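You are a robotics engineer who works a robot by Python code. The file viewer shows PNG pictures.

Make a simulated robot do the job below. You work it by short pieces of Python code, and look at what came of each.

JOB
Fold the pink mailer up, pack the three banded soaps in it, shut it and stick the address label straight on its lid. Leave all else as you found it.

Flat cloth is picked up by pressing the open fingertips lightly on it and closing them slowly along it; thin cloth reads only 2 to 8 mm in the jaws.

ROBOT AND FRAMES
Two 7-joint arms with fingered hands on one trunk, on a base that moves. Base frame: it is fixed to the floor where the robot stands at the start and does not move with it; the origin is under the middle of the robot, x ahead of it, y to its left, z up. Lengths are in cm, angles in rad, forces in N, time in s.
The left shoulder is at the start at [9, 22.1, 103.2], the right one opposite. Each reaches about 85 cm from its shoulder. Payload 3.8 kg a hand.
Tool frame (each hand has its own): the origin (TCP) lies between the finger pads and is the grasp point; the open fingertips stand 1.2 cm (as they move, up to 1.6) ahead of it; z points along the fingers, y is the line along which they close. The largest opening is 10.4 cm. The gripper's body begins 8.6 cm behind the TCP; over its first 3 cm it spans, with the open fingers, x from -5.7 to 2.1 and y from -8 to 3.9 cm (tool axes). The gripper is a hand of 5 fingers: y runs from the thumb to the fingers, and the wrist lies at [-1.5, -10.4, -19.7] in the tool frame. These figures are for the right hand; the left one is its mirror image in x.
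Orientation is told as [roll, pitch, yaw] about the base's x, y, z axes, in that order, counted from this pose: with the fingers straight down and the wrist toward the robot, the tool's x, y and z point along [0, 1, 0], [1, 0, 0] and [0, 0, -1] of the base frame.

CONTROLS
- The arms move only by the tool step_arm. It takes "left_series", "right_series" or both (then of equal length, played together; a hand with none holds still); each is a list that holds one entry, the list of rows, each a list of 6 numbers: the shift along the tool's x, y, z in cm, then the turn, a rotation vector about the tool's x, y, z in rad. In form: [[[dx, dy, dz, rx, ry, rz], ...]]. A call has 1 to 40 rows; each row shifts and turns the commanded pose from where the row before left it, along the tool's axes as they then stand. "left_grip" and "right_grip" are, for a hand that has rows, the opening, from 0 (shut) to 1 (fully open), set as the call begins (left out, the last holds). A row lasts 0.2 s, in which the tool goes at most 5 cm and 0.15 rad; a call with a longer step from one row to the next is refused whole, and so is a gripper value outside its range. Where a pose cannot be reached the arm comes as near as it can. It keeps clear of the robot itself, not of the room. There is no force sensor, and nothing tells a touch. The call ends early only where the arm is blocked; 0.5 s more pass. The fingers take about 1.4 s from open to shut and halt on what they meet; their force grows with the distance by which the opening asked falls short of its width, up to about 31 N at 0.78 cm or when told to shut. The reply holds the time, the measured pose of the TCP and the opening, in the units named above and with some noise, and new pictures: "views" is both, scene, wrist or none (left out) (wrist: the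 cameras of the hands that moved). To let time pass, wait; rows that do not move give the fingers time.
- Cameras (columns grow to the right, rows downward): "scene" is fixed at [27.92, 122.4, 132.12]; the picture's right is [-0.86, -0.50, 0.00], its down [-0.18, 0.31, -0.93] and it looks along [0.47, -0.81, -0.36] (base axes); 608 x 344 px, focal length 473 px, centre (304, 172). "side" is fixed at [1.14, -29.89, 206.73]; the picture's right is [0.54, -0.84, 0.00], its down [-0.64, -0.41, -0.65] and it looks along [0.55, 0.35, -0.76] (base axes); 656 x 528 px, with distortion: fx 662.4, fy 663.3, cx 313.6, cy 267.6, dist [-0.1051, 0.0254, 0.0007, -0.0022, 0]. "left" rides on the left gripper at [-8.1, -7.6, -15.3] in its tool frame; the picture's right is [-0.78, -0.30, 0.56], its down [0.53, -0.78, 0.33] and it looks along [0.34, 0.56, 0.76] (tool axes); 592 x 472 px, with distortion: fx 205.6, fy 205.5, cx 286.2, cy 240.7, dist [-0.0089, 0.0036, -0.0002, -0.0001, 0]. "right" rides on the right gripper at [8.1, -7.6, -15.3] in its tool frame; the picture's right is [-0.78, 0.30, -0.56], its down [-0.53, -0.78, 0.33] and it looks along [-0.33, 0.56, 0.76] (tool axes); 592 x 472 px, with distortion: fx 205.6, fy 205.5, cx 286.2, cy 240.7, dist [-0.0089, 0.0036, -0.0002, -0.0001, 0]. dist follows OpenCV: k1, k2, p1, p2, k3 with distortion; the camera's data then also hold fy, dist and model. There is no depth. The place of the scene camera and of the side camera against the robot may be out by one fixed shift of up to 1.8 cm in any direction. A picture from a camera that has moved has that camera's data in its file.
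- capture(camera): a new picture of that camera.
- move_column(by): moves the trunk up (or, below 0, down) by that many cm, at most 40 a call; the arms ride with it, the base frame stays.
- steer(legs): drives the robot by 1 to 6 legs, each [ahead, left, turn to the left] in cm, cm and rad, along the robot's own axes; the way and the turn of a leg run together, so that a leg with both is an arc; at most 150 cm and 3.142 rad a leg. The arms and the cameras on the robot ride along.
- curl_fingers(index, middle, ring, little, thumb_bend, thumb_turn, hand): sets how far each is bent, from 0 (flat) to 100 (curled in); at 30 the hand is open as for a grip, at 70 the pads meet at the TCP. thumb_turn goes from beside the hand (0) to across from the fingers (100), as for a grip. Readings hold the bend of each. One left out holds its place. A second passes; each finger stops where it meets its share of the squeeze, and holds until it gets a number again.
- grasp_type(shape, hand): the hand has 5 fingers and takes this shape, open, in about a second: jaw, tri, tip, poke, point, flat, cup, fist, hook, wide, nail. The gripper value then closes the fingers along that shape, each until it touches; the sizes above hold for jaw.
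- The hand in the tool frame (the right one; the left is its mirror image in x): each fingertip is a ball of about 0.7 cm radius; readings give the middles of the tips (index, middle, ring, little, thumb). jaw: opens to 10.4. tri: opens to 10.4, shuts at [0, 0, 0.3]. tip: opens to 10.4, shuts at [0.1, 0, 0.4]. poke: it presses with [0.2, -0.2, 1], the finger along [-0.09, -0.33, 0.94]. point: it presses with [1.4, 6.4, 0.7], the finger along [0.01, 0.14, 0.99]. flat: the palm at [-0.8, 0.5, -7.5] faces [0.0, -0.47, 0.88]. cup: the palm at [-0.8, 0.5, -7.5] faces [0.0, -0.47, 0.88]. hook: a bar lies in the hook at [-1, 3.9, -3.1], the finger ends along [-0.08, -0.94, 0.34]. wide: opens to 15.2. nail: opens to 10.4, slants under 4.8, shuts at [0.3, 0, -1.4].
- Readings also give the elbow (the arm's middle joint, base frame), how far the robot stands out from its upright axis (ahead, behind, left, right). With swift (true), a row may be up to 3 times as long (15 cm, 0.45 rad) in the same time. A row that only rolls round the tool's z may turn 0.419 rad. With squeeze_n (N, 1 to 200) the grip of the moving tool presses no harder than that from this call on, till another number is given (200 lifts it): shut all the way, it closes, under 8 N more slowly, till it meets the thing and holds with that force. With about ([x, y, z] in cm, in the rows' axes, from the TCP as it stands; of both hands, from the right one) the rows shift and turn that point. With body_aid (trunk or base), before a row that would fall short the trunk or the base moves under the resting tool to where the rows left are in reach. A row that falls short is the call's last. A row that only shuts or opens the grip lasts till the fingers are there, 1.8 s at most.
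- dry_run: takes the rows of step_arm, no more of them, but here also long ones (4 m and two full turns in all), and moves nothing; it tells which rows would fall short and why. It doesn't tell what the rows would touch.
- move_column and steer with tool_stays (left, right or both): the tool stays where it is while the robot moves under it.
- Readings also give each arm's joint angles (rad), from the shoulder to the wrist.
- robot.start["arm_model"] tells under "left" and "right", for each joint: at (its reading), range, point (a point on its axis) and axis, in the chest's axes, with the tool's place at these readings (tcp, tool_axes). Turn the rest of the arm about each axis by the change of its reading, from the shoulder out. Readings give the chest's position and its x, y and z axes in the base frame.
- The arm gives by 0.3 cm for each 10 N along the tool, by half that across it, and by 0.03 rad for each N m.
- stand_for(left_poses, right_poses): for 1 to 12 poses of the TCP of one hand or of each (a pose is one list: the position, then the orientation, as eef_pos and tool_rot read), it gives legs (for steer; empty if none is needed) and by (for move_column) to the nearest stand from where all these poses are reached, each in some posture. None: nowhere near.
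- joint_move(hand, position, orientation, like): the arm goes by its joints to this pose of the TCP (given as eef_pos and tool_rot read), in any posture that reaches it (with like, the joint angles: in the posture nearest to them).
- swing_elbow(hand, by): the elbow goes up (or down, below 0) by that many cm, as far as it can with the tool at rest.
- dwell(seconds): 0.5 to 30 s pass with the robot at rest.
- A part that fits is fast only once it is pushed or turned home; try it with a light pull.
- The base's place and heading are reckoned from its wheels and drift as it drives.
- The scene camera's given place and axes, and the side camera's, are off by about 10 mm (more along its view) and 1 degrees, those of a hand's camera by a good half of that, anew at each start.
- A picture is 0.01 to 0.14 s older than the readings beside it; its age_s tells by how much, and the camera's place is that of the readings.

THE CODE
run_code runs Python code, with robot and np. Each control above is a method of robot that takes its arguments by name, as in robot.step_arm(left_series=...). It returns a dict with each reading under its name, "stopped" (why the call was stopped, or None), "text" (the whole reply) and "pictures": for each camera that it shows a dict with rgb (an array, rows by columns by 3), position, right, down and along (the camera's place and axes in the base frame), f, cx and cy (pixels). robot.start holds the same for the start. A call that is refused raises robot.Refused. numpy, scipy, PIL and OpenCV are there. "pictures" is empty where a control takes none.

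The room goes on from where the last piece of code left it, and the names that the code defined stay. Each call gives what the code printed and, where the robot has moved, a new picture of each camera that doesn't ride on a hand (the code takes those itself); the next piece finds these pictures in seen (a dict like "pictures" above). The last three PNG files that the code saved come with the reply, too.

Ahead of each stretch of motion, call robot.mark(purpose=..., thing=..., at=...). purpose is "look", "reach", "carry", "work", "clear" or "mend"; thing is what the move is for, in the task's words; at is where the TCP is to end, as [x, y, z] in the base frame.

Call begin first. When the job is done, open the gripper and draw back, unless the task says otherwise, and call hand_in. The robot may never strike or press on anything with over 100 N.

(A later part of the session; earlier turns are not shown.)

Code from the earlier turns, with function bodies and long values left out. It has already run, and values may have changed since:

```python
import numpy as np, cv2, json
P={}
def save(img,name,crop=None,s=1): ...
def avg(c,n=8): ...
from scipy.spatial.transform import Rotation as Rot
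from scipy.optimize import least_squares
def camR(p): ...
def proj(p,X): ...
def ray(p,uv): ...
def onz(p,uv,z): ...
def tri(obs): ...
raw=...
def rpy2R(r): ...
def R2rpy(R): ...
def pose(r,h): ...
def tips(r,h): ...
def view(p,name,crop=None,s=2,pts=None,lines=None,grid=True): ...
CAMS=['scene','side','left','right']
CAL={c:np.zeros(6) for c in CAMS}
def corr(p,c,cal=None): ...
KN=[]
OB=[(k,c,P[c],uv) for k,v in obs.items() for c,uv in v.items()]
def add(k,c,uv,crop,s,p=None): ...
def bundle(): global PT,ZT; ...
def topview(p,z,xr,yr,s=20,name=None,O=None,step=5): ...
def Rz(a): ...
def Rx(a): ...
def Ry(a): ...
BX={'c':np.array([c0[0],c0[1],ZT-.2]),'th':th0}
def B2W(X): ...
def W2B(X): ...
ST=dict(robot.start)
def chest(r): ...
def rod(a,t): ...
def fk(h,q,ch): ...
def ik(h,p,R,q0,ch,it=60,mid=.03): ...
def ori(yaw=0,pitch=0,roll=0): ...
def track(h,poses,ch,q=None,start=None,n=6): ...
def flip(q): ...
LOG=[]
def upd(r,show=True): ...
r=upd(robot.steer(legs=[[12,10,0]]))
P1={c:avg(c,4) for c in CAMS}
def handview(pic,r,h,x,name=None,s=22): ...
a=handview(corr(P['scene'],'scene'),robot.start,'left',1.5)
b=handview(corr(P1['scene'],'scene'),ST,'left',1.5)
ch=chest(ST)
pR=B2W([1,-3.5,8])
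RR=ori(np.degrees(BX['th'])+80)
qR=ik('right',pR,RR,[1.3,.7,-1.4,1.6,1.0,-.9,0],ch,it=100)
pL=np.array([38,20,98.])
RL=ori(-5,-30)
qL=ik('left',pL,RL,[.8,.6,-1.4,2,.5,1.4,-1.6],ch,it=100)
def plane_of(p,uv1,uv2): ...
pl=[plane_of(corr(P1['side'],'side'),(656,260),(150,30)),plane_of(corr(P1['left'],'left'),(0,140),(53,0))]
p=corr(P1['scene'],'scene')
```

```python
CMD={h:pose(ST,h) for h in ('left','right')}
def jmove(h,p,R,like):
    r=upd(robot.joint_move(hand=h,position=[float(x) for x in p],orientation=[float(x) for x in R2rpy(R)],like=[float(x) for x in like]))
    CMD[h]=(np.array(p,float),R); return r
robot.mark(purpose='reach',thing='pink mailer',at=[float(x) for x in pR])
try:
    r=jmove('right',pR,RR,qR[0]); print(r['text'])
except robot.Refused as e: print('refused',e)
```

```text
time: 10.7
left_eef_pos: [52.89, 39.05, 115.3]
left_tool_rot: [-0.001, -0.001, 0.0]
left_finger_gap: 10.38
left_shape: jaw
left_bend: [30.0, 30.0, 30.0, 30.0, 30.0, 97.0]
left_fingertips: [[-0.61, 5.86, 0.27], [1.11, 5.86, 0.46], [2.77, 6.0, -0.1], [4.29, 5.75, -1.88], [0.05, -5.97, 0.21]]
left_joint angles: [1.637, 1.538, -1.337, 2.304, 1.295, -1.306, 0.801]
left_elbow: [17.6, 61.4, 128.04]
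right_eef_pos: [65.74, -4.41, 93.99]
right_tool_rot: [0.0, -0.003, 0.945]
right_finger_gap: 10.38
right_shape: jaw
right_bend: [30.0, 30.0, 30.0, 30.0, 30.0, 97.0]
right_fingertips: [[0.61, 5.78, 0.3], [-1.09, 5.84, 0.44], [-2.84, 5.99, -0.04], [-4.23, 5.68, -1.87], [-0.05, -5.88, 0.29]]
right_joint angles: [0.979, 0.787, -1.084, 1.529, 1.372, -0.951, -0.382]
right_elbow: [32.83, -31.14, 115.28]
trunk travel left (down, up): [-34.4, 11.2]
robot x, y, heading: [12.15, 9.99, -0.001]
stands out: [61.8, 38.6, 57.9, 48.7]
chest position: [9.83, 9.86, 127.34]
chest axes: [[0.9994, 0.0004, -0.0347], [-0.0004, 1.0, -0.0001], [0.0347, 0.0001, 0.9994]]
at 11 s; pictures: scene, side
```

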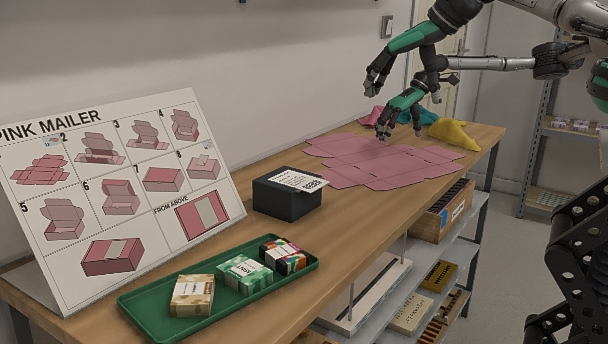

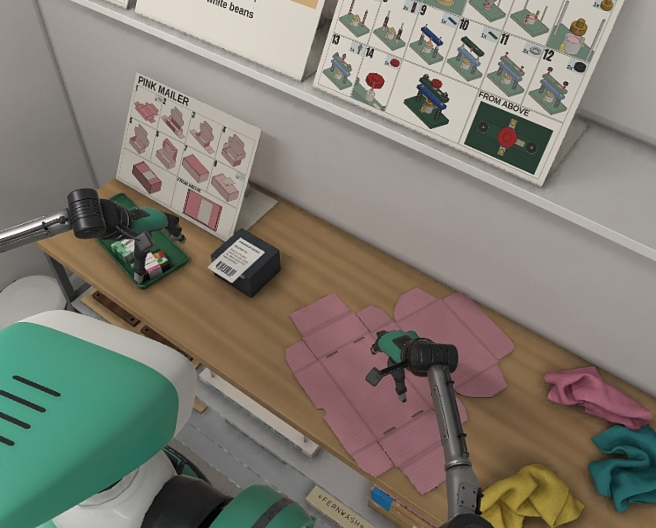

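```python
P2={c:avg(c,6) for c in CAMS}
ref=corr(P['right'],'right'); ref2=corr(P['side'],'side')
def patch(p,cen,r=1.6,s=20,z=None):
    g=np.arange(-r,r+1e-6,1/s); Y,X=np.meshgrid(g,g); W=np.stack([X.ravel()+cen[0],Y.ravel()+cen[1],np.full(X.size,cen[2])],1)
    uv=proj(p,W).reshape(*X.shape,2).astype(np.float32)-.5
    if uv.min()<2 or uv[...,0].max()>p['rgb'].shape[1]-3 or uv[...,1].max()>p['rgb'].shape[0]-3: return None
    im=cv2.remap(p['rgb'].astype(np.float32),uv[...,0],uv[...,1],cv2.INTER_CUBIC)
    return cv2.GaussianBlur(im[...,2]/(im[...,0]+1)*100+im[...,0]/im[...,0].mean()*20,(0,0),2)
def match(p,X,rf):
    t=patch(rf,X,1.8); im=patch(p,X,2.6)
    if t is None or im is None: return None
    m=cv2.matchTemplate(im,t,cv2.TM_CCOEFF_NORMED); _,mx,_,loc=cv2.minMaxLoc(m)
    d=(np.array(loc[::-1])-16)/20
    return mx,d,proj(p,X+[d[0],d[1],0])[0]
new=[]
for nm,PP,c in (('P1',P1,'left'),('P1',P1,'right'),('P2',P2,'right')):
    for k in raw:
        m=match(corr(PP[c],c),PT[k],ref2 if k not in 'CM' else ref)
        if m and m[0]>.9: print(nm,c,k,round(m[0],2),m[1]); new.append((k,c,PP[c],m[2]))
save(P2['right']['rgb'],'a.png',None,2)
topview(corr(P2['right'],'right'),.2,(-16,34),(-27,27),20,'b.png',B2W,step=2)
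```

```text
P1 left A 0.94 [-0.25 -0.3 ]
P1 left B 0.98 [-0.2  -0.35]
P1 left E 1.0 [-0.05 -0.4 ]
P1 left F 1.0 [-0.1 -0.4]
P1 left K 1.0 [-0.15 -0.45]
P1 left L 0.99 [-0.1  -0.35]
P1 right A 0.95 [ 0.  -0.2]
P1 right B 0.98 [ 0.05 -0.2 ]
P1 right C 0.97 [ 0.15 -0.15]
P1 right D 0.93 [ 0.05 -0.15]
P1 right E 0.99 [ 0.05 -0.2 ]
P1 right F 1.0 [ 0.05 -0.15]
P1 right K 0.99 [ 0.1 -0.1]
P1 right L 1.0 [ 0.05 -0.2 ]
P2 right A 0.93 [-0.2  -0.35]
P2 right B 0.96 [-0.3 -0.3]
P2 right C 0.95 [ 0.  -0.2]
P2 right E 0.99 [-0.2 -0.4]
P2 right F 1.0 [-0.35 -0.4 ]
P2 right I 0.98 [-0.1  0. ]
P2 right J 0.99 [-0.3   0.05]
P2 right L 1.0 [-0.15 -0.35]
at 11 s; pictures: a.png, b.png
```

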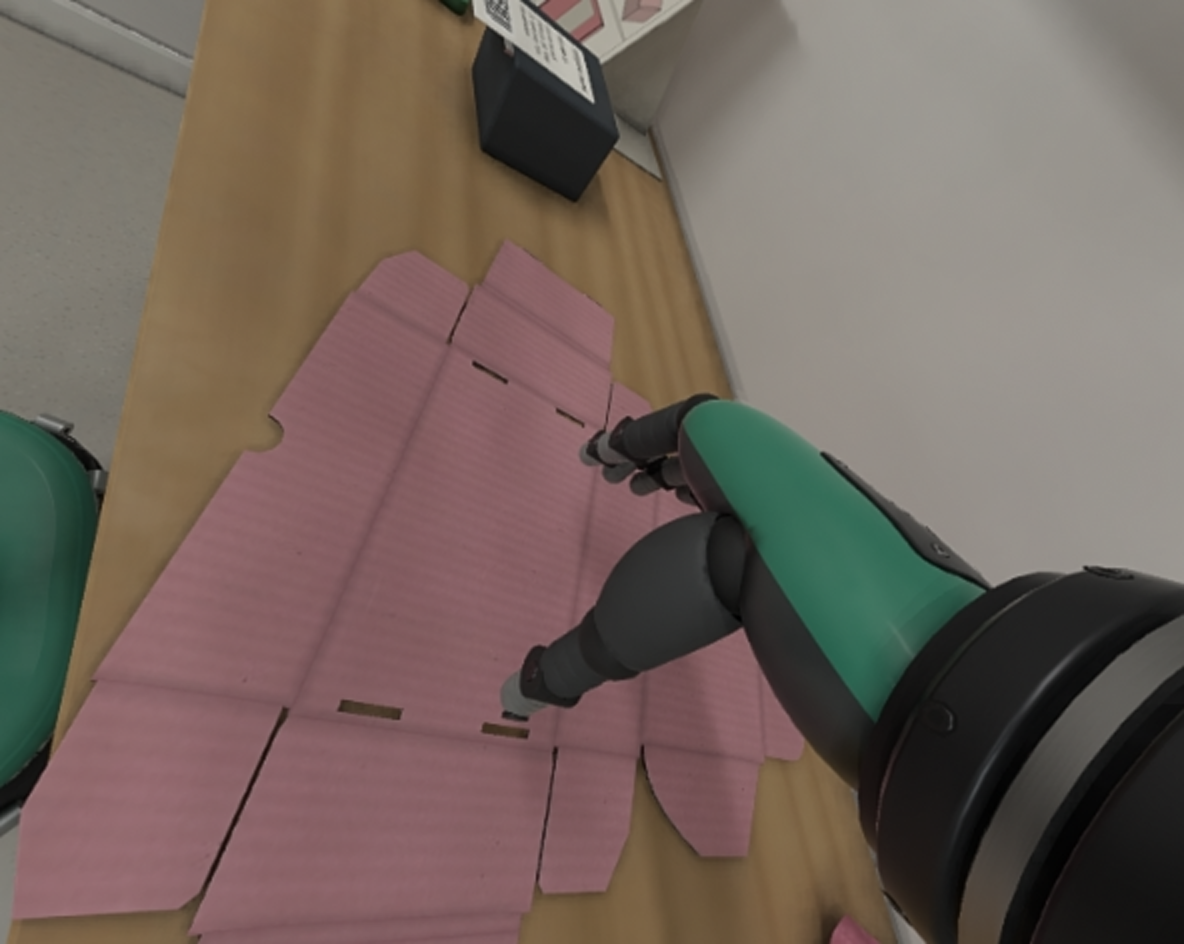

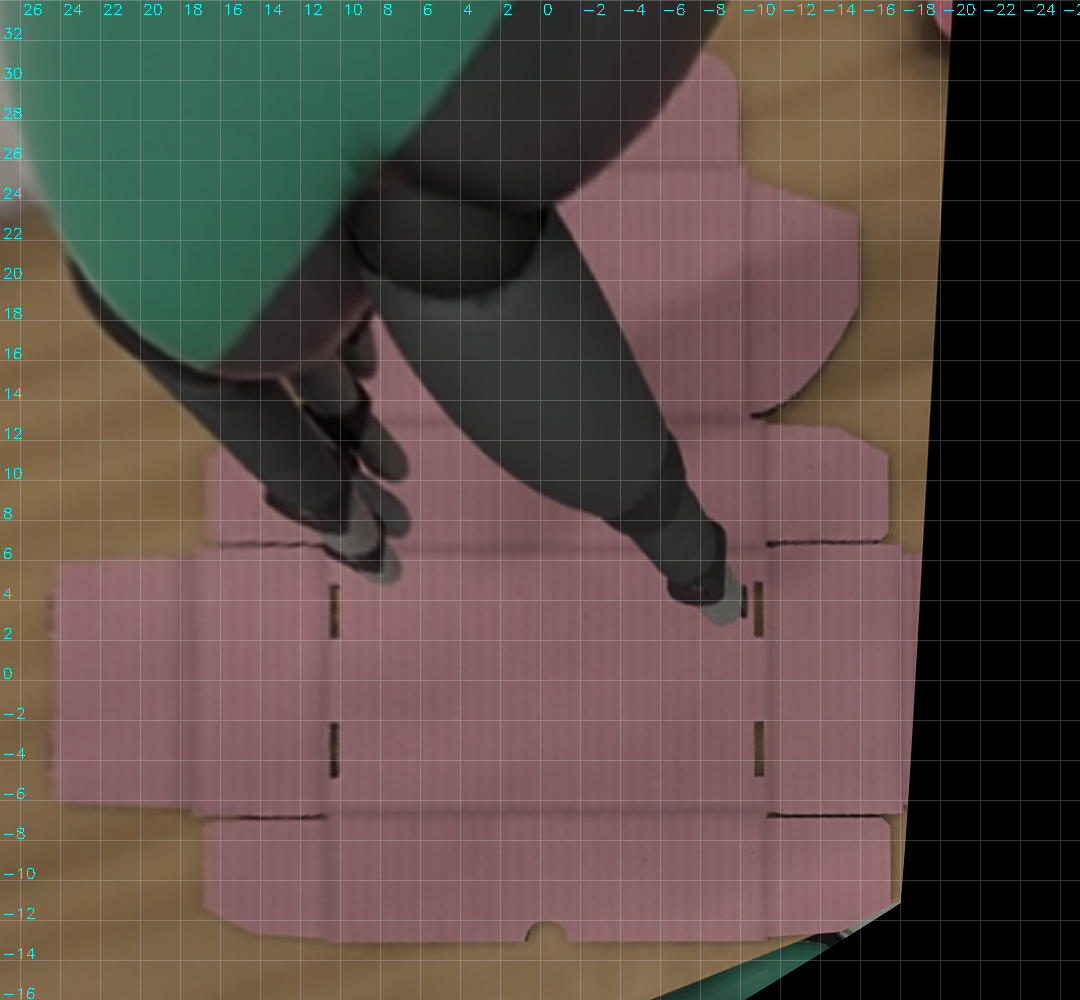

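```python
T=tips(ST,'right')
a=view(corr(P2['scene'],'scene'),None,(365,95,435,150),11,T); b=view(corr(P2['side'],'side'),None,(355,340,425,410),11,T)
save(np.hstack([np.pad(a,((0,b.shape[0]-a.shape[0]),(0,0),(0,0))),b]),'a.png')
OB+=new
OB.append(('D','right',P2['right'],np.array([505.5,730.5])/2)); OB.append(('N','right',P2['right'],np.array([606,891])/2))
for c in ('left','right'): P[c]['epoch']=0
KN=[k+(0,) for k in KN]
DR=np.zeros(3)
def drift(X,d): return (np.array(X)-[5,5,0])@Rz(d[2]).T+[5+d[0],5+d[1],0]
def corr(p,c,cal=None,dr=None):
    x=CAL[c] if cal is None else cal; dr=DR if dr is None else dr
    R=camR(p); R2=R@Rot.from_rotvec(x[3:]).as_matrix()
    q=dict(p); q['position']=p['position']+R@x[:3]
    if p.get('epoch',1)==0: q['position']=drift(q['position'],dr); R2=Rz(dr[2])@R2
    q['right'],q['down'],q['along']=R2.T
    return q
def bundle():
    global PT,ZT,DR
    keys=sorted({o[0] for o in OB}); flat=[k for k in keys if k in raw]
    X0=np.array([tri([(corr(o[2],o[1]),o[3]) for o in OB if o[0]==k])[0] for k in keys])
    def res(x):
        cal={c:x[6*i:6*i+6] for i,c in enumerate(CAMS)}; z=x[24]; dr=x[25:28]; X=x[28:].reshape(-1,3); r=list(dr/[.3,.3,.004]); cache={}
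        def cc(p,c):
            if id(p) not in cache: cache[id(p)]=corr(p,c,cal[c],dr)
            return cache[id(p)]
        for c in CAMS:
            sp,sr=((1.3,.012) if c in('scene','side') else (.35,.007))
            r+=list(cal[c][:3]/sp)+list(cal[c][3:]/sr)
        for c,p,uv,Xk,s,ep in KN: r+=list((proj(cc(p,c),drift(Xk,dr) if ep==0 else Xk)[0]-uv)/s)
        for k,c,p,uv in OB: r+=list((proj(cc(p,c),X[keys.index(k)])[0]-uv)/.5)
        for k in flat: r.append((X[keys.index(k),2]-z)/.05)
        return np.array(r)
    x0=np.concatenate([CAL[c] for c in CAMS]+[[ZT],DR,X0.ravel()])
    s=least_squares(res,x0,loss='soft_l1',f_scale=2,x_scale='jac')
    for i,c in enumerate(CAMS): CAL[c]=s.x[6*i:6*i+6]; print(c,CAL[c][:3],np.degrees(CAL[c][3:]))
    PT=dict(zip(keys,s.x[28:].reshape(-1,3))); ZT=s.x[24]; DR=s.x[25:28]
    cov=np.linalg.inv(s.jac.T@s.jac)
    print('z',ZT,'+-',cov[24,24]**.5,'rms',np.sqrt(np.mean(s.fun**2)),np.abs(s.fun).max(),'drift',DR*[1,1,57.3])
bundle()
c0=np.mean([PT[k] for k in 'ABCD'],0); dv=(PT['A']+PT['B']-PT['C']-PT['D']); th0=np.arctan2(-dv[0],dv[1]); print(c0,np.degrees(th0))
BX={'c':np.array([c0[0],c0[1],ZT-.2]),'th':th0}
for k in raw: print(k,W2B(PT[k]))
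```

```text
scene [ 0.79 -0.42 -1.11] [-0.03  1.05 -1.13]
side [-0.71 -0.36 -1.16] [-0.43 -0.41  0.5 ]
left [-0.02 -0.08  0.04] [ 0.03  0.45 -0.73]
right [0.22 0.06 0.07] [-0.25 -0.15 -0.2 ]
z 86.21138719491873 +- 0.12560832869580266 rms 0.600610434189755 2.904824509707794 drift [-0.05 -0.29  0.02]
[66.36 -1.04 86.22] -25.8833151908155
A [-3.46 10.68  0.21]
B [ 3.46 10.63  0.22]
C [ -3.51 -10.63   0.2 ]
D [  3.51 -10.68   0.2 ]
E [-5.95 24.76  0.2 ]
F [ 6.11 24.68  0.2 ]
G [ -6.08 -24.91   0.19]
H [  5.93 -24.83   0.22]
I [ 23.4  -15.83   0.2 ]
J [ 18.83 -15.88   0.18]
K [23.47 15.53  0.2 ]
L [-11.37  17.2    0.21]
M [-11.37 -17.12   0.17]
N [ 11.33 -17.26   0.21]
at 11 s; pictures: a.png
```

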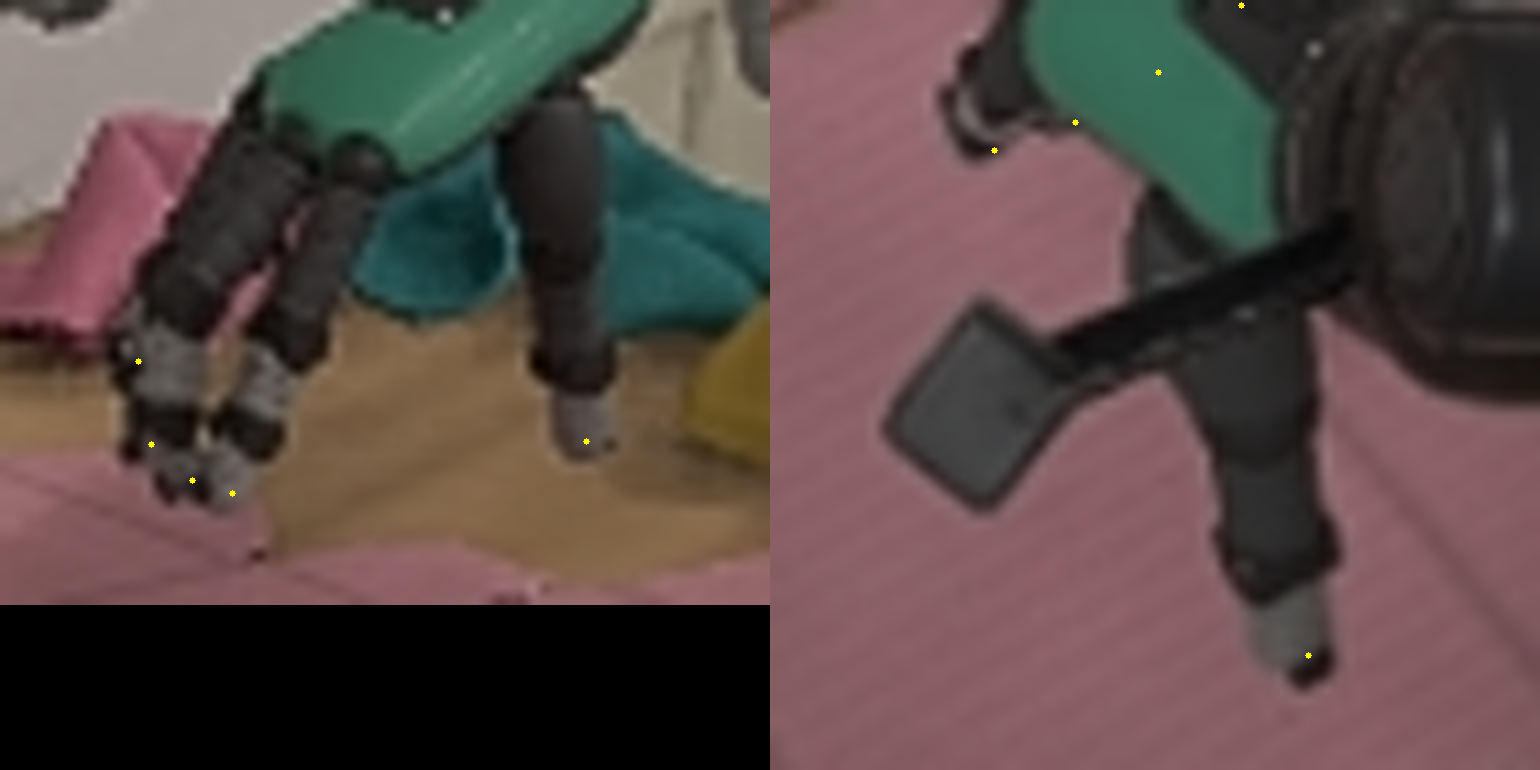

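```python
KN+=[('scene',P2['scene'],np.array([582,437])/11+(365,95),T[4],.5,1),('scene',P2['scene'],np.array([222,482])/11+(365,95),T[0],.5,1),('side',P2['side'],np.array([522,648])/11+(355,340),T[4],.5,1)]
bundle()
c0=np.mean([PT[k] for k in 'ABCD'],0); dv=(PT['A']+PT['B']-PT['C']-PT['D']); th0=np.arctan2(-dv[0],dv[1]); print(c0,np.degrees(th0))
BX={'c':np.array([c0[0],c0[1],ZT-.2]),'th':th0}
from scipy.interpolate import PchipInterpolator
from scipy.spatial.transform import Slerp
def path(h,wps,v=3.,w=.12,n=None,lin=False,start=None,ease=True):
    W=[CMD[h] if start is None else start]+[(np.array(p,float),R) for p,R in wps]
    t=[0]
    for a,b in zip(W,W[1:]): t.append(t[-1]+max(np.linalg.norm(b[0]-a[0])/v,np.linalg.norm(Rot.from_matrix(a[1].T@b[1]).as_rotvec())/w,1e-3))
    t=np.array(t); N=n or max(1,int(np.ceil(t[-1]+(1 if ease and t[-1]>2 else 0))))
    s=np.arange(1,N+1)/N
    if ease and N>3:
        wt=np.ones(N); wt[0]=wt[-1]=.5; s=np.cumsum(wt)/wt.sum()
    s=np.clip(s*t[-1],0,t[-1]); Pp=np.array([x[0] for x in W])
    pos=np.stack([np.interp(s,t,Pp[:,i]) for i in range(3)],1) if lin or len(W)<3 else PchipInterpolator(t,Pp)(s)
    Rs=Slerp(t,Rot.from_matrix([x[1] for x in W]))(s).as_matrix()
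    return list(zip(pos,Rs))
def rows(h,ps):
    p,R=CMD[h]; out=[]
    for p2,R2 in ps:
        out.append([float(x) for x in np.concatenate([R.T@(p2-p),Rot.from_matrix(R.T@R2).as_rotvec()])]); p,R=p2,R2
    return out
def err(h):
    p,R=pose(ST,h); return p-CMD[h][0],Rot.from_matrix(R@CMD[h][1].T).as_rotvec()
def run(left=None,right=None,lg=None,rg=None,dry=False,quiet=False,**kw):
    ps={h:x for h,x in (('left',left),('right',right)) if x is not None}; N=max(len(x) for x in ps.values()); a={}
    for h in ps: ps[h]=list(ps[h])+[ps[h][-1]]*(N-len(ps[h])); a[h+'_series']=[rows(h,ps[h])]
    if dry: t=robot.dry_run(**a)['text']; print(t); return t
    if lg is not None: a['left_grip']=float(lg)
    if rg is not None: a['right_grip']=float(rg)
    r=upd(robot.step_arm(**a,**kw))
    for h in ps:
        CMD[h]=ps[h][-1]; e=err(h)
        if not quiet: print(h,'t',r['time'],'box',W2B(r[h+'_eef_pos']),'err',e[0],np.degrees(e[1]),'gap',r[h+'_finger_gap'],'bend',r[h+'_bend'])
    extra=[l for l in r['text'].split('\n') if not l.startswith(('time','left_','right_','trunk','robot x','stands','chest'))]
    if extra: print(extra)
    return r
def bo(yaw=0,pitch=0,roll=0): return ori(np.degrees(BX['th'])+yaw,pitch,roll)
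def mark(purpose,thing,at): robot.mark(purpose=purpose,thing=thing,at=[round(float(x),1) for x in at])
RH=bo(80,-0.4)
mark('reach','pink mailer',B2W([1,-4,1.1]))
r=run(right=path('right',[(B2W([1,-4,1.6]),RH)],v=2))
for z in (1.35,1.15):
    r=run(right=path('right',[(B2W([1,-4,z]),RH)],v=2)); print(r['right_fingertips'])
```

```text
scene [ 0.85 -0.47 -1.1 ] [-0.09  1.03 -1.18]
side [-0.65 -0.52 -1.1 ] [-0.5  -0.44  0.48]
left [-0.02 -0.09  0.07] [-0.02  0.46 -0.74]
right [0.22 0.06 0.12] [-0.24 -0.19 -0.24]
z 86.1643337179217 +- 0.0942909224606771 rms 0.607360377099615 2.983870423781184 drift [-0.04 -0.3   0.02]
[66.37 -1.03 86.17] -25.830785154928904
right t 12.1 box [ 1.06 -4.04  1.58] err [ 0.03 -0.06 -0.02] [-0.18  0.13 -0.02] gap 10.38 bend [30.0, 30.0, 30.0, 30.0, 30.0, 97.0]
["right joints allow a turn about the tool's z of: [3.142, -1.222]"]
right t 12.5 box [ 0.96 -4.15  1.48] err [-0.1  -0.12  0.13] [-0.02  0.16 -0.14] gap 10.34 bend [30.0, 30.0, 30.0, 30.0, 30.0, 97.0]
["right joints allow a turn about the tool's z of: [3.142, -1.222]"]
[[0.61, 5.78, 0.3], [-1.09, 5.84, 0.44], [-2.84, 5.99, -0.04], [-4.23, 5.68, -1.87], [-0.05, -5.88, 0.29]]
right t 12.9 box [ 1.12 -4.07  1.44] err [ 0.07 -0.12  0.29] [ 0.22 -0.09 -0.14] gap 10.3 bend [30.0, 30.0, 30.0, 30.0, 30.0, 97.0]
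["right joints allow a turn about the tool's z of: [3.142, -1.222]"]
[[0.61, 5.78, 0.3], [-1.09, 5.84, 0.44], [-2.84, 5.99, -0.04], [-4.23, 5.68, -1.87], [-0.05, -5.88, 0.29]]
at 13 s; pictures: scene, side
```

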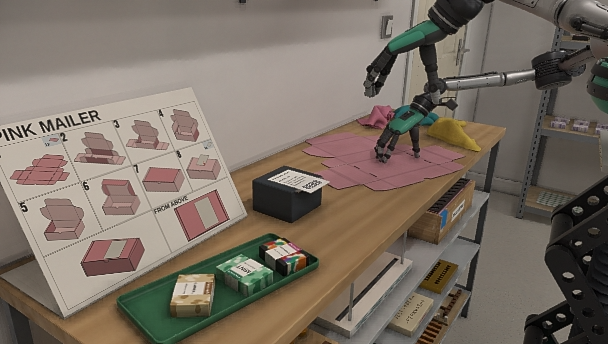

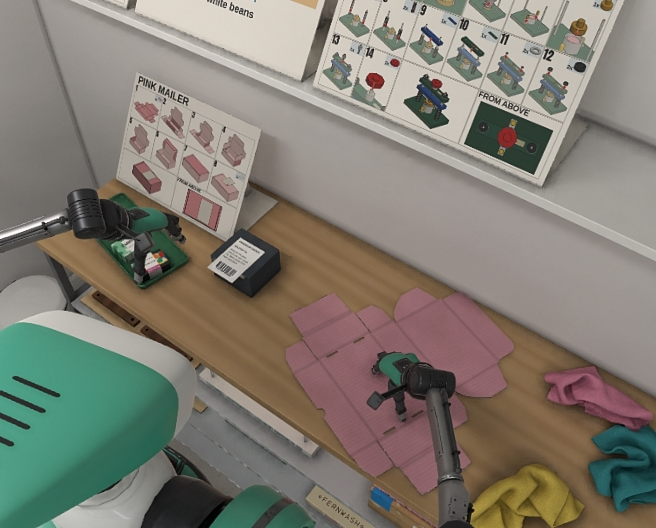

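```python
BXold=dict(BX)
BX={'c':np.array([54.4,9.6,BXold['c'][2]]),'th':-0.083}
RH=bo(80,-0.4); pH=B2W([1,-4,1.2])
mark('carry','pink mailer',pH)
ps=path('right',[(pH,RH)],v=1.3)
run(right=ps,dry=True)
r=run(right=ps)
def shot(n=3):
    global Q
    Q={c:corr(avg(c,n),c) for c in CAMS}; return Q
shot()
a=topview(Q['side'],.25,(-16,34),(-27,27),14,None,B2W,step=2)
b=topview(Q['right'],.25,(-16,34),(-27,27),14,None,B2W,step=2)
save(np.hstack([a,b]),'a.png')
topview(Q['left'],.25,(-16,34),(-27,27),20,'b.png',B2W,step=2)
```

```text
every row is in reach
right fingertips at the last pose, as now bent (base frame): [[56.0, 11.3, 86.9], [57.6, 10.9, 86.8], [59.3, 10.6, 87.2], [60.7, 9.9, 89.1], [53.6, -0.2, 86.9]]
right t 16.0 box [ 1.15 -4.05  1.37] err [ 0.15 -0.06  0.17] [ 0.65 -0.23 -0.25] gap 10.38 bend [30.0, 30.0, 30.0, 30.0, 30.0, 97.0]
["right joints allow a turn about the tool's z of: [2.269, -2.618]"]
at 16 s; pictures: scene, side, a.png, b.png
```

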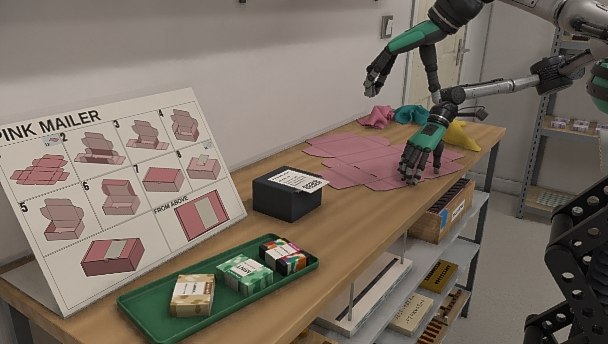

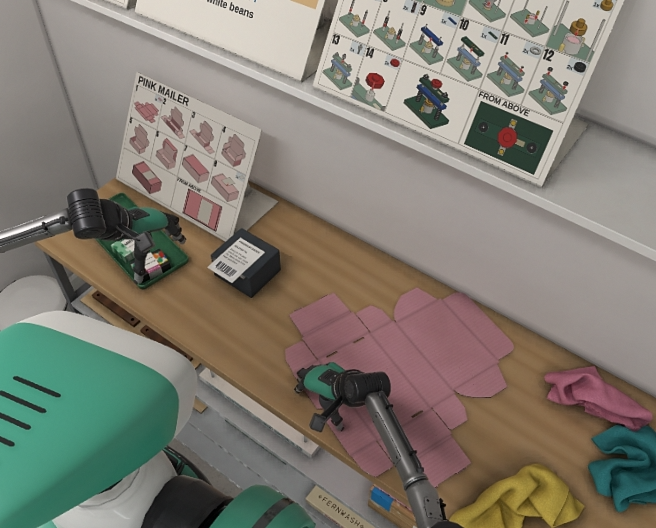

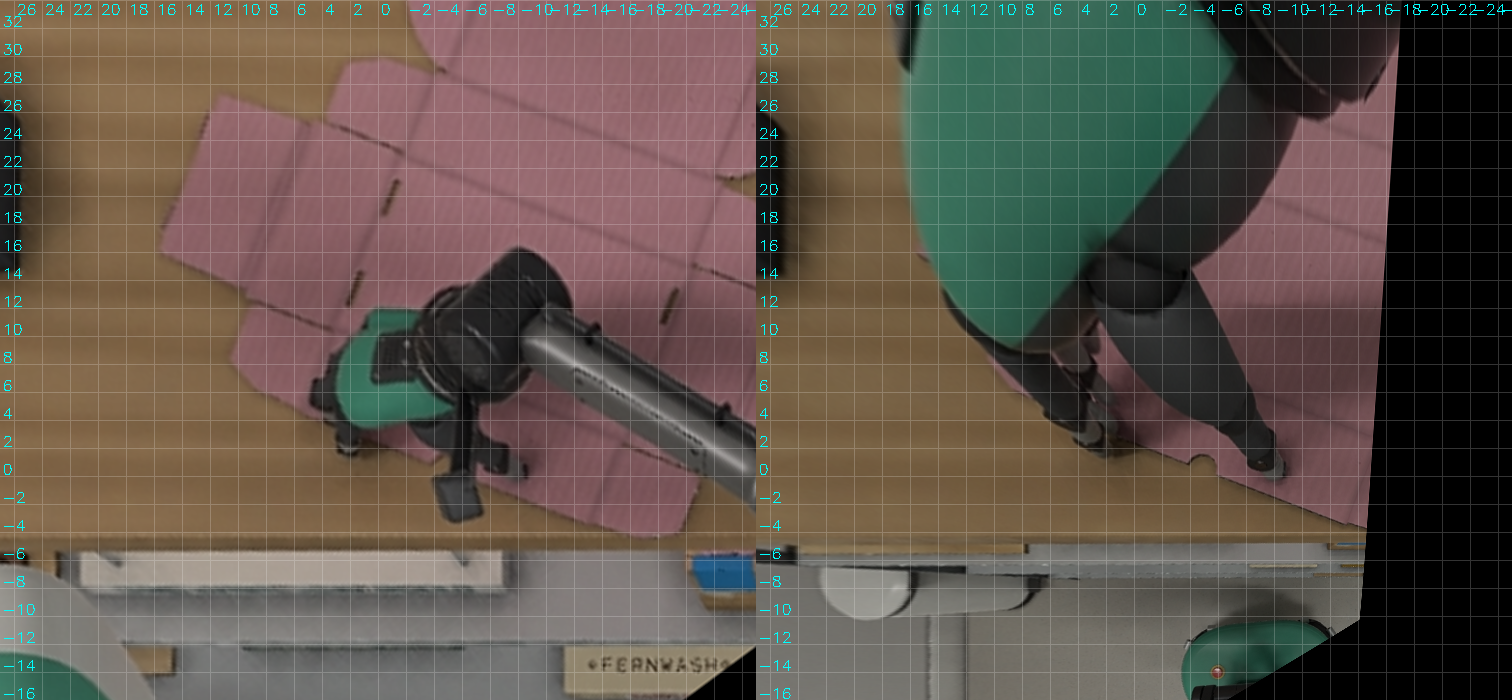

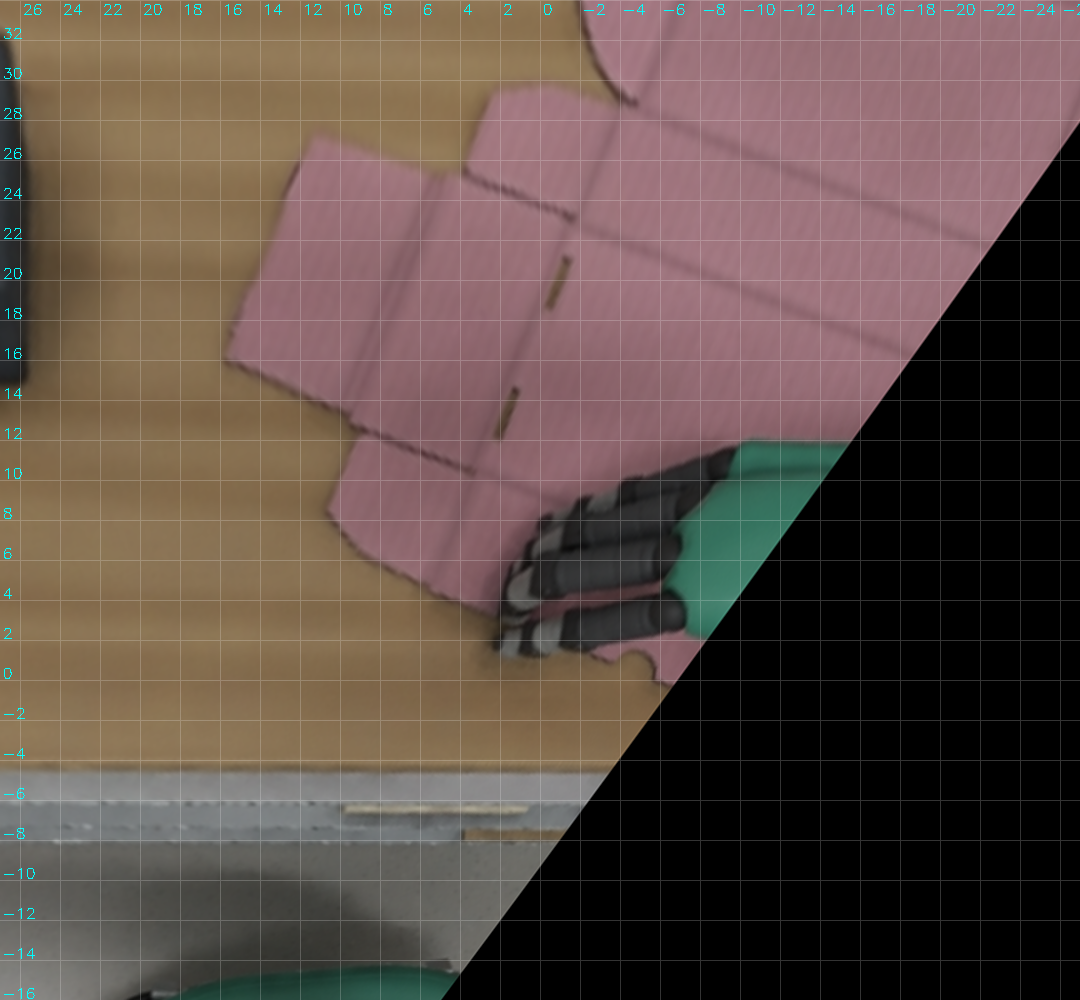

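```python
BXtar=dict(BX); BX=dict(BXold)
S3=avg('side',10); ref2=corr(P['side'],'side')
def subpix(p,X,rf):
    t=patch(rf,X,2.5); im=patch(p,X,2.5)
    if t is None or im is None: return None
    W=np.eye(2,3,dtype=np.float32)
    try: c,W=cv2.findTransformECC(t.astype(np.float32),im.astype(np.float32),W,cv2.MOTION_TRANSLATION)
    except cv2.error: return None
    return round(c,3),W[::-1,2]/20*10
for k in 'EFIJKLNH': print(k,'mm',subpix(corr(S3,'side'),PT[k],ref2),subpix(corr(P2['side'],'side'),PT[k],ref2))
view(Q['right'],'a.png',(220,190,380,390),6,tips(ST,'right'))
view(Q['scene'],'b.png',(380,120,460,200),12,tips(ST,'right'))
print(LOG[-1]['text'])
```

```text
E mm (0.997, array([-0.45,  0.35], dtype=float32)) (0.993, array([-0.05,  0.05], dtype=float32))
F mm (0.999, array([-0.29,  0.3 ], dtype=float32)) (0.998, array([-0.02, -0.02], dtype=float32))
I mm (0.964, array([-0.16,  0.41], dtype=float32)) (0.919, array([ 0.55, -0.09], dtype=float32))
J mm (0.97, array([-0.18,  0.08], dtype=float32)) (0.997, array([ 0.05, -0.32], dtype=float32))
K mm (0.993, array([-0.05,  0.29], dtype=float32)) (0.978, array([ 0.11, -0.07], dtype=float32))
L mm (0.96, array([-0.65,  0.3 ], dtype=float32)) (0.943, array([-0.18, -0.08], dtype=float32))
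N mm (0.998, array([-0.24,  0.29], dtype=float32)) (0.915, array([ 0.63, -0.6 ], dtype=float32))
H mm (0.922, array([-0.8 , -0.01], dtype=float32)) (0.702, array([9.36, 6.48], dtype=float32))
time: 16.0
left_eef_pos: [52.86, 39.02, 115.32]
left_tool_rot: [0.001, -0.001, -0.001]
left_finger_gap: 10.38
left_shape: jaw
left_bend: [30.0, 30.0, 30.0, 30.0, 30.0, 97.0]
left_fingertips: [[-0.61, 5.86, 0.27], [1.11, 5.86, 0.46], [2.77, 6.0, -0.1], [4.29, 5.75, -1.88], [0.05, -5.97, 0.21]]
left_joint angles: [1.637, 1.538, -1.335, 2.304, 1.297, -1.307, 0.799]
left_elbow: [17.68, 61.04, 127.9]
right_eef_pos: [55.21, 5.47, 87.33]
right_tool_rot: [-0.001, -0.019, 1.309]
right_finger_gap: 10.38
right_shape: jaw
right_bend: [30.0, 30.0, 30.0, 30.0, 30.0, 97.0]
right_fingertips: [[0.61, 5.78, 0.3], [-1.09, 5.84, 0.44], [-2.84, 5.99, -0.04], [-4.23, 5.68, -1.87], [-0.05, -6.01, 0.17]]
right_joint angles: [0.841, 0.717, -1.201, 1.703, 1.316, -0.88, -0.531]
right_elbow: [31.87, -29.01, 111.29]
right joints allow a turn about the tool's z of: [2.269, -2.618]
trunk travel left (down, up): [-34.4, 11.2]
robot x, y, heading: [12.15, 9.99, -0.001]
stands out: [49.9, 38.6, 57.9, 46.8]
chest position: [9.91, 9.88, 127.3]
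chest axes: [[0.9994, 0.0005, -0.0347], [-0.0005, 1.0, 0.0001], [0.0347, -0.0001, 0.9994]]
at 16 s; pictures: a.png, b.png
```

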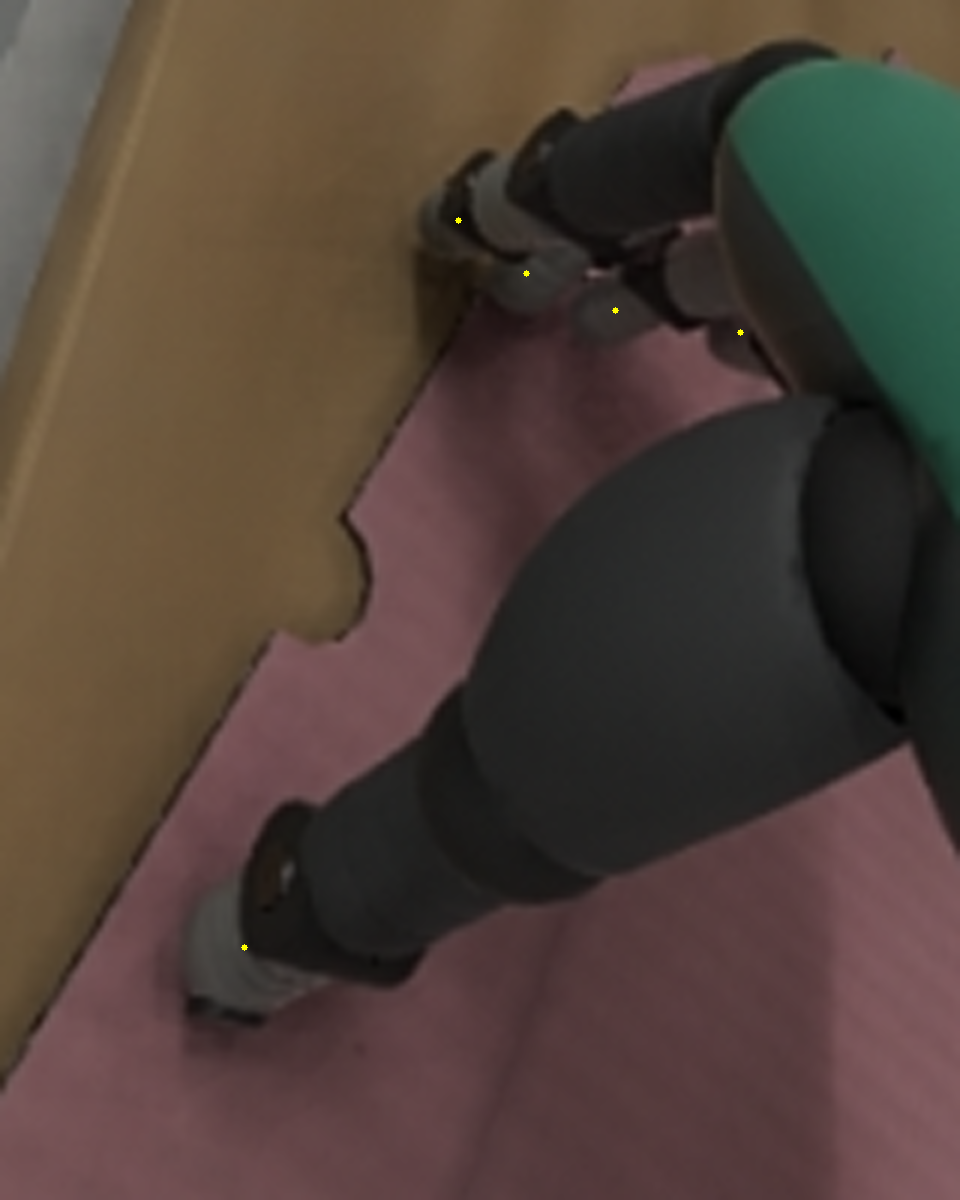

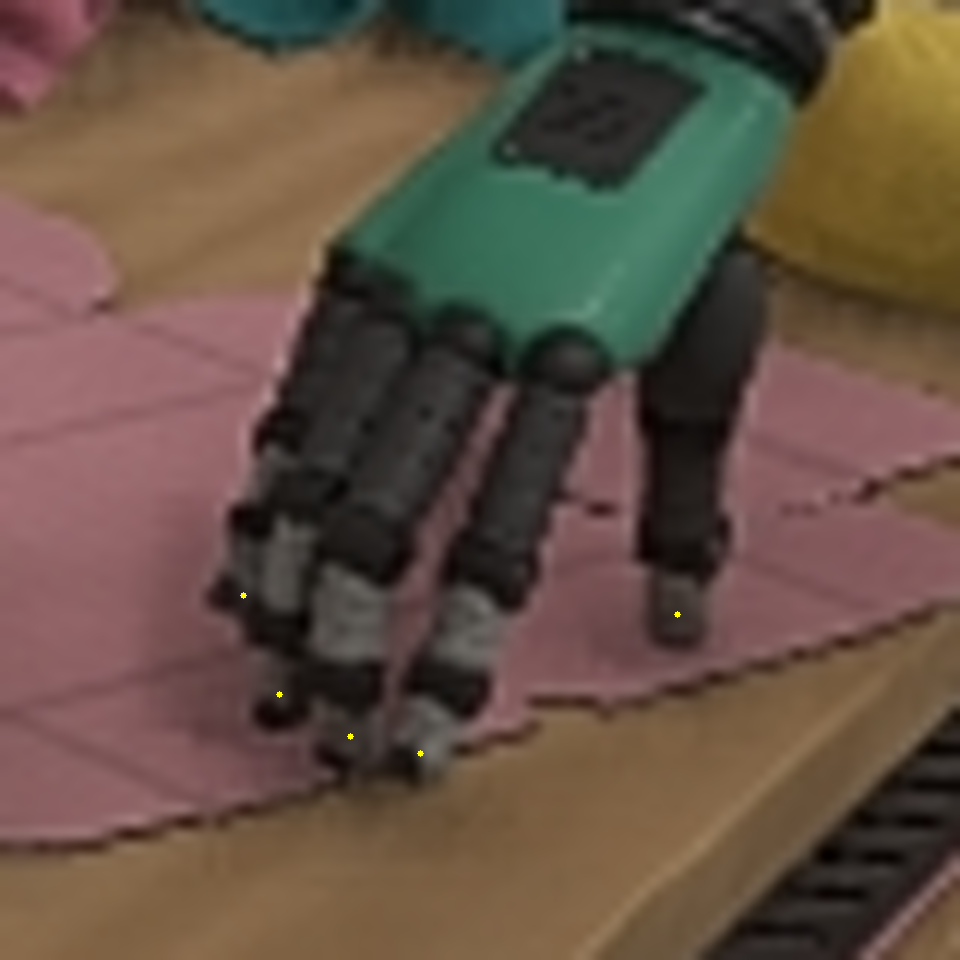

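```python
mark('mend','pink mailer',B2W([1,-6,0]))
r=upd(robot.grasp_type(shape='wide',hand='right')); print(r['right_fingertips'],r['right_bend'],r['right_finger_gap'],err('right'))
shot()
view(Q['scene'],'b.png',(380,120,460,200),12,tips(ST,'right'))
view(Q['right'],'a.png',(200,170,400,420),5,tips(ST,'right'))
```

```text
[[0.59, 8.2, -1.32], [-1.07, 8.12, -1.07], [-2.82, 8.15, -1.53], [-4.48, 7.35, -3.35], [0.09, -8.47, -1.47]] [14.0, 18.0, 14.0, 5.0, 0.0, 100.0] 15.03 (array([ 0.06, -0.01, -0.03]), array([0., 0., 0.]))
at 17 s; pictures: scene, side, b.png, a.png
```

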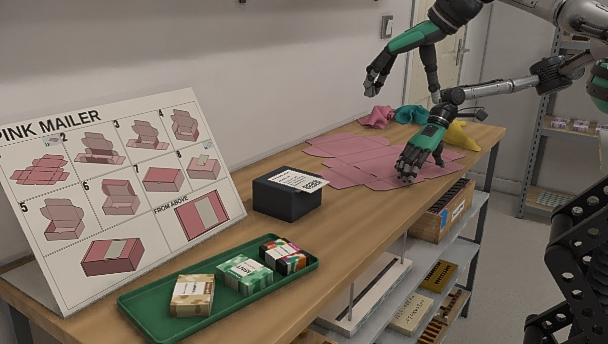

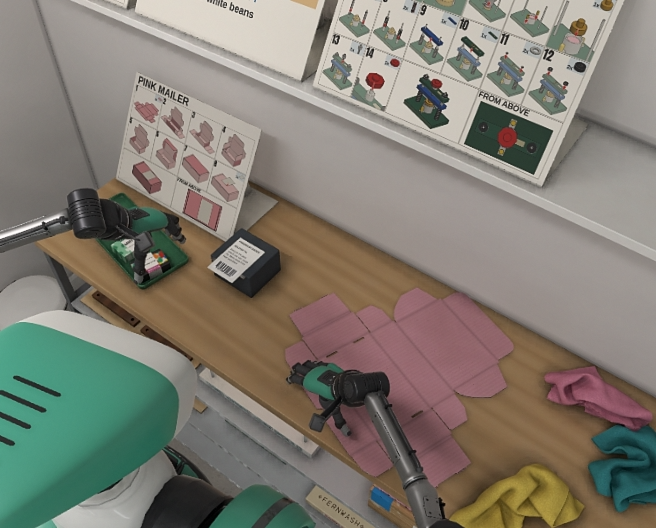

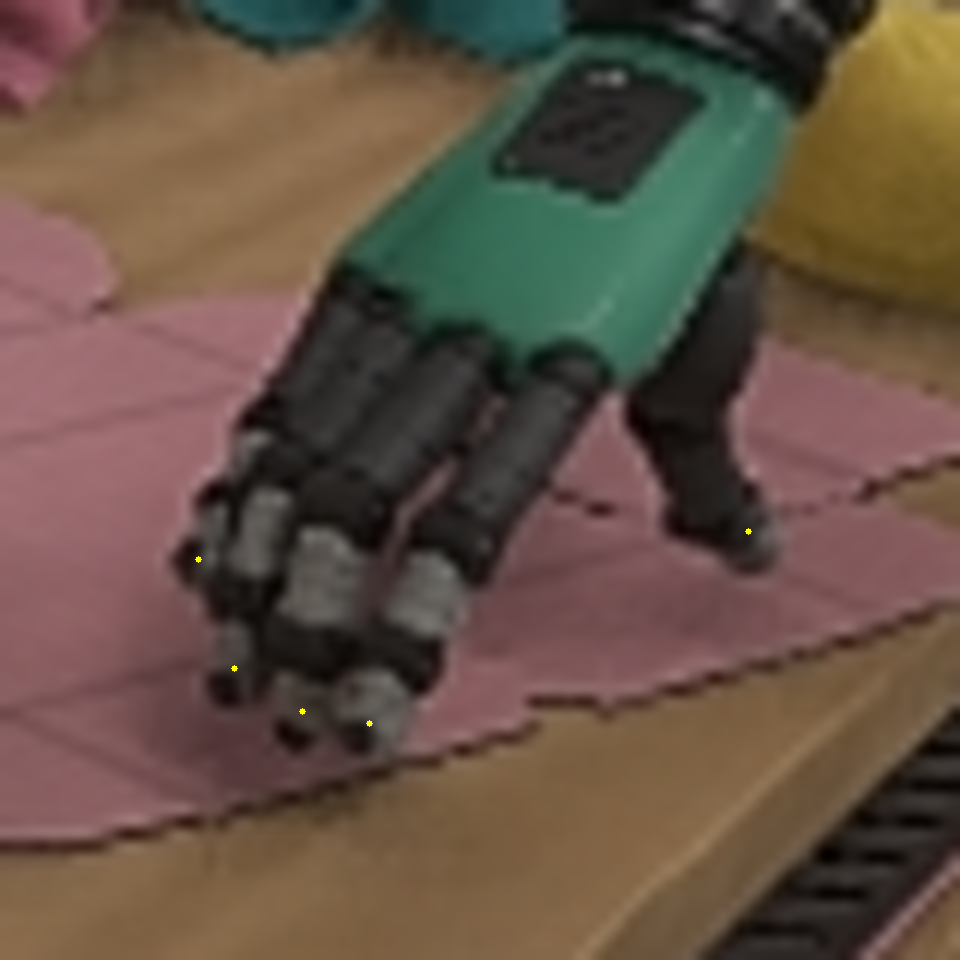

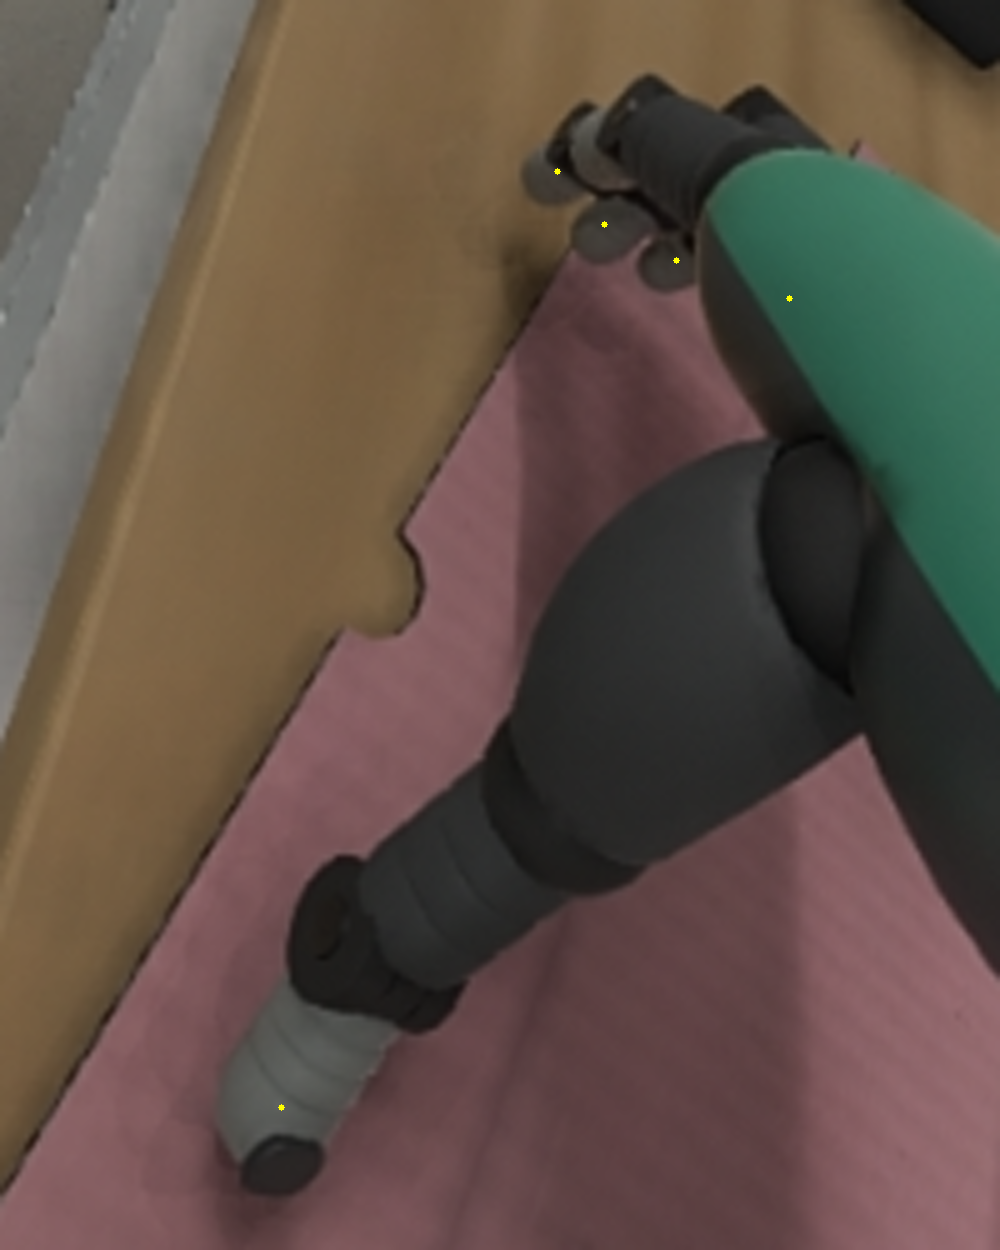

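```python
r=upd(robot.curl_fingers(hand='right',index=0,middle=0,ring=0,little=0)); print(r['right_fingertips'],r['right_bend'],r['right_finger_gap'],err('right'))
shot()
view(Q['scene'],'b.png',(380,120,460,200),12,tips(ST,'right'))
view(Q['right'],'a.png',(200,150,400,420),4,tips(ST,'right'))
```

```text
[[1.09, 9.68, -2.58], [-1.01, 9.57, -1.25], [-3.29, 9.81, -2.42], [-5.4, 7.79, -3.74], [-0.03, -8.34, -1.5]] [0.0, 8.0, 0.0, 0.0, 0.0, 100.0] 16.57 (array([ 0.07, -0.02, -0.02]), array([0., 0., 0.]))
at 18 s; pictures: scene, side, b.png, a.png
```

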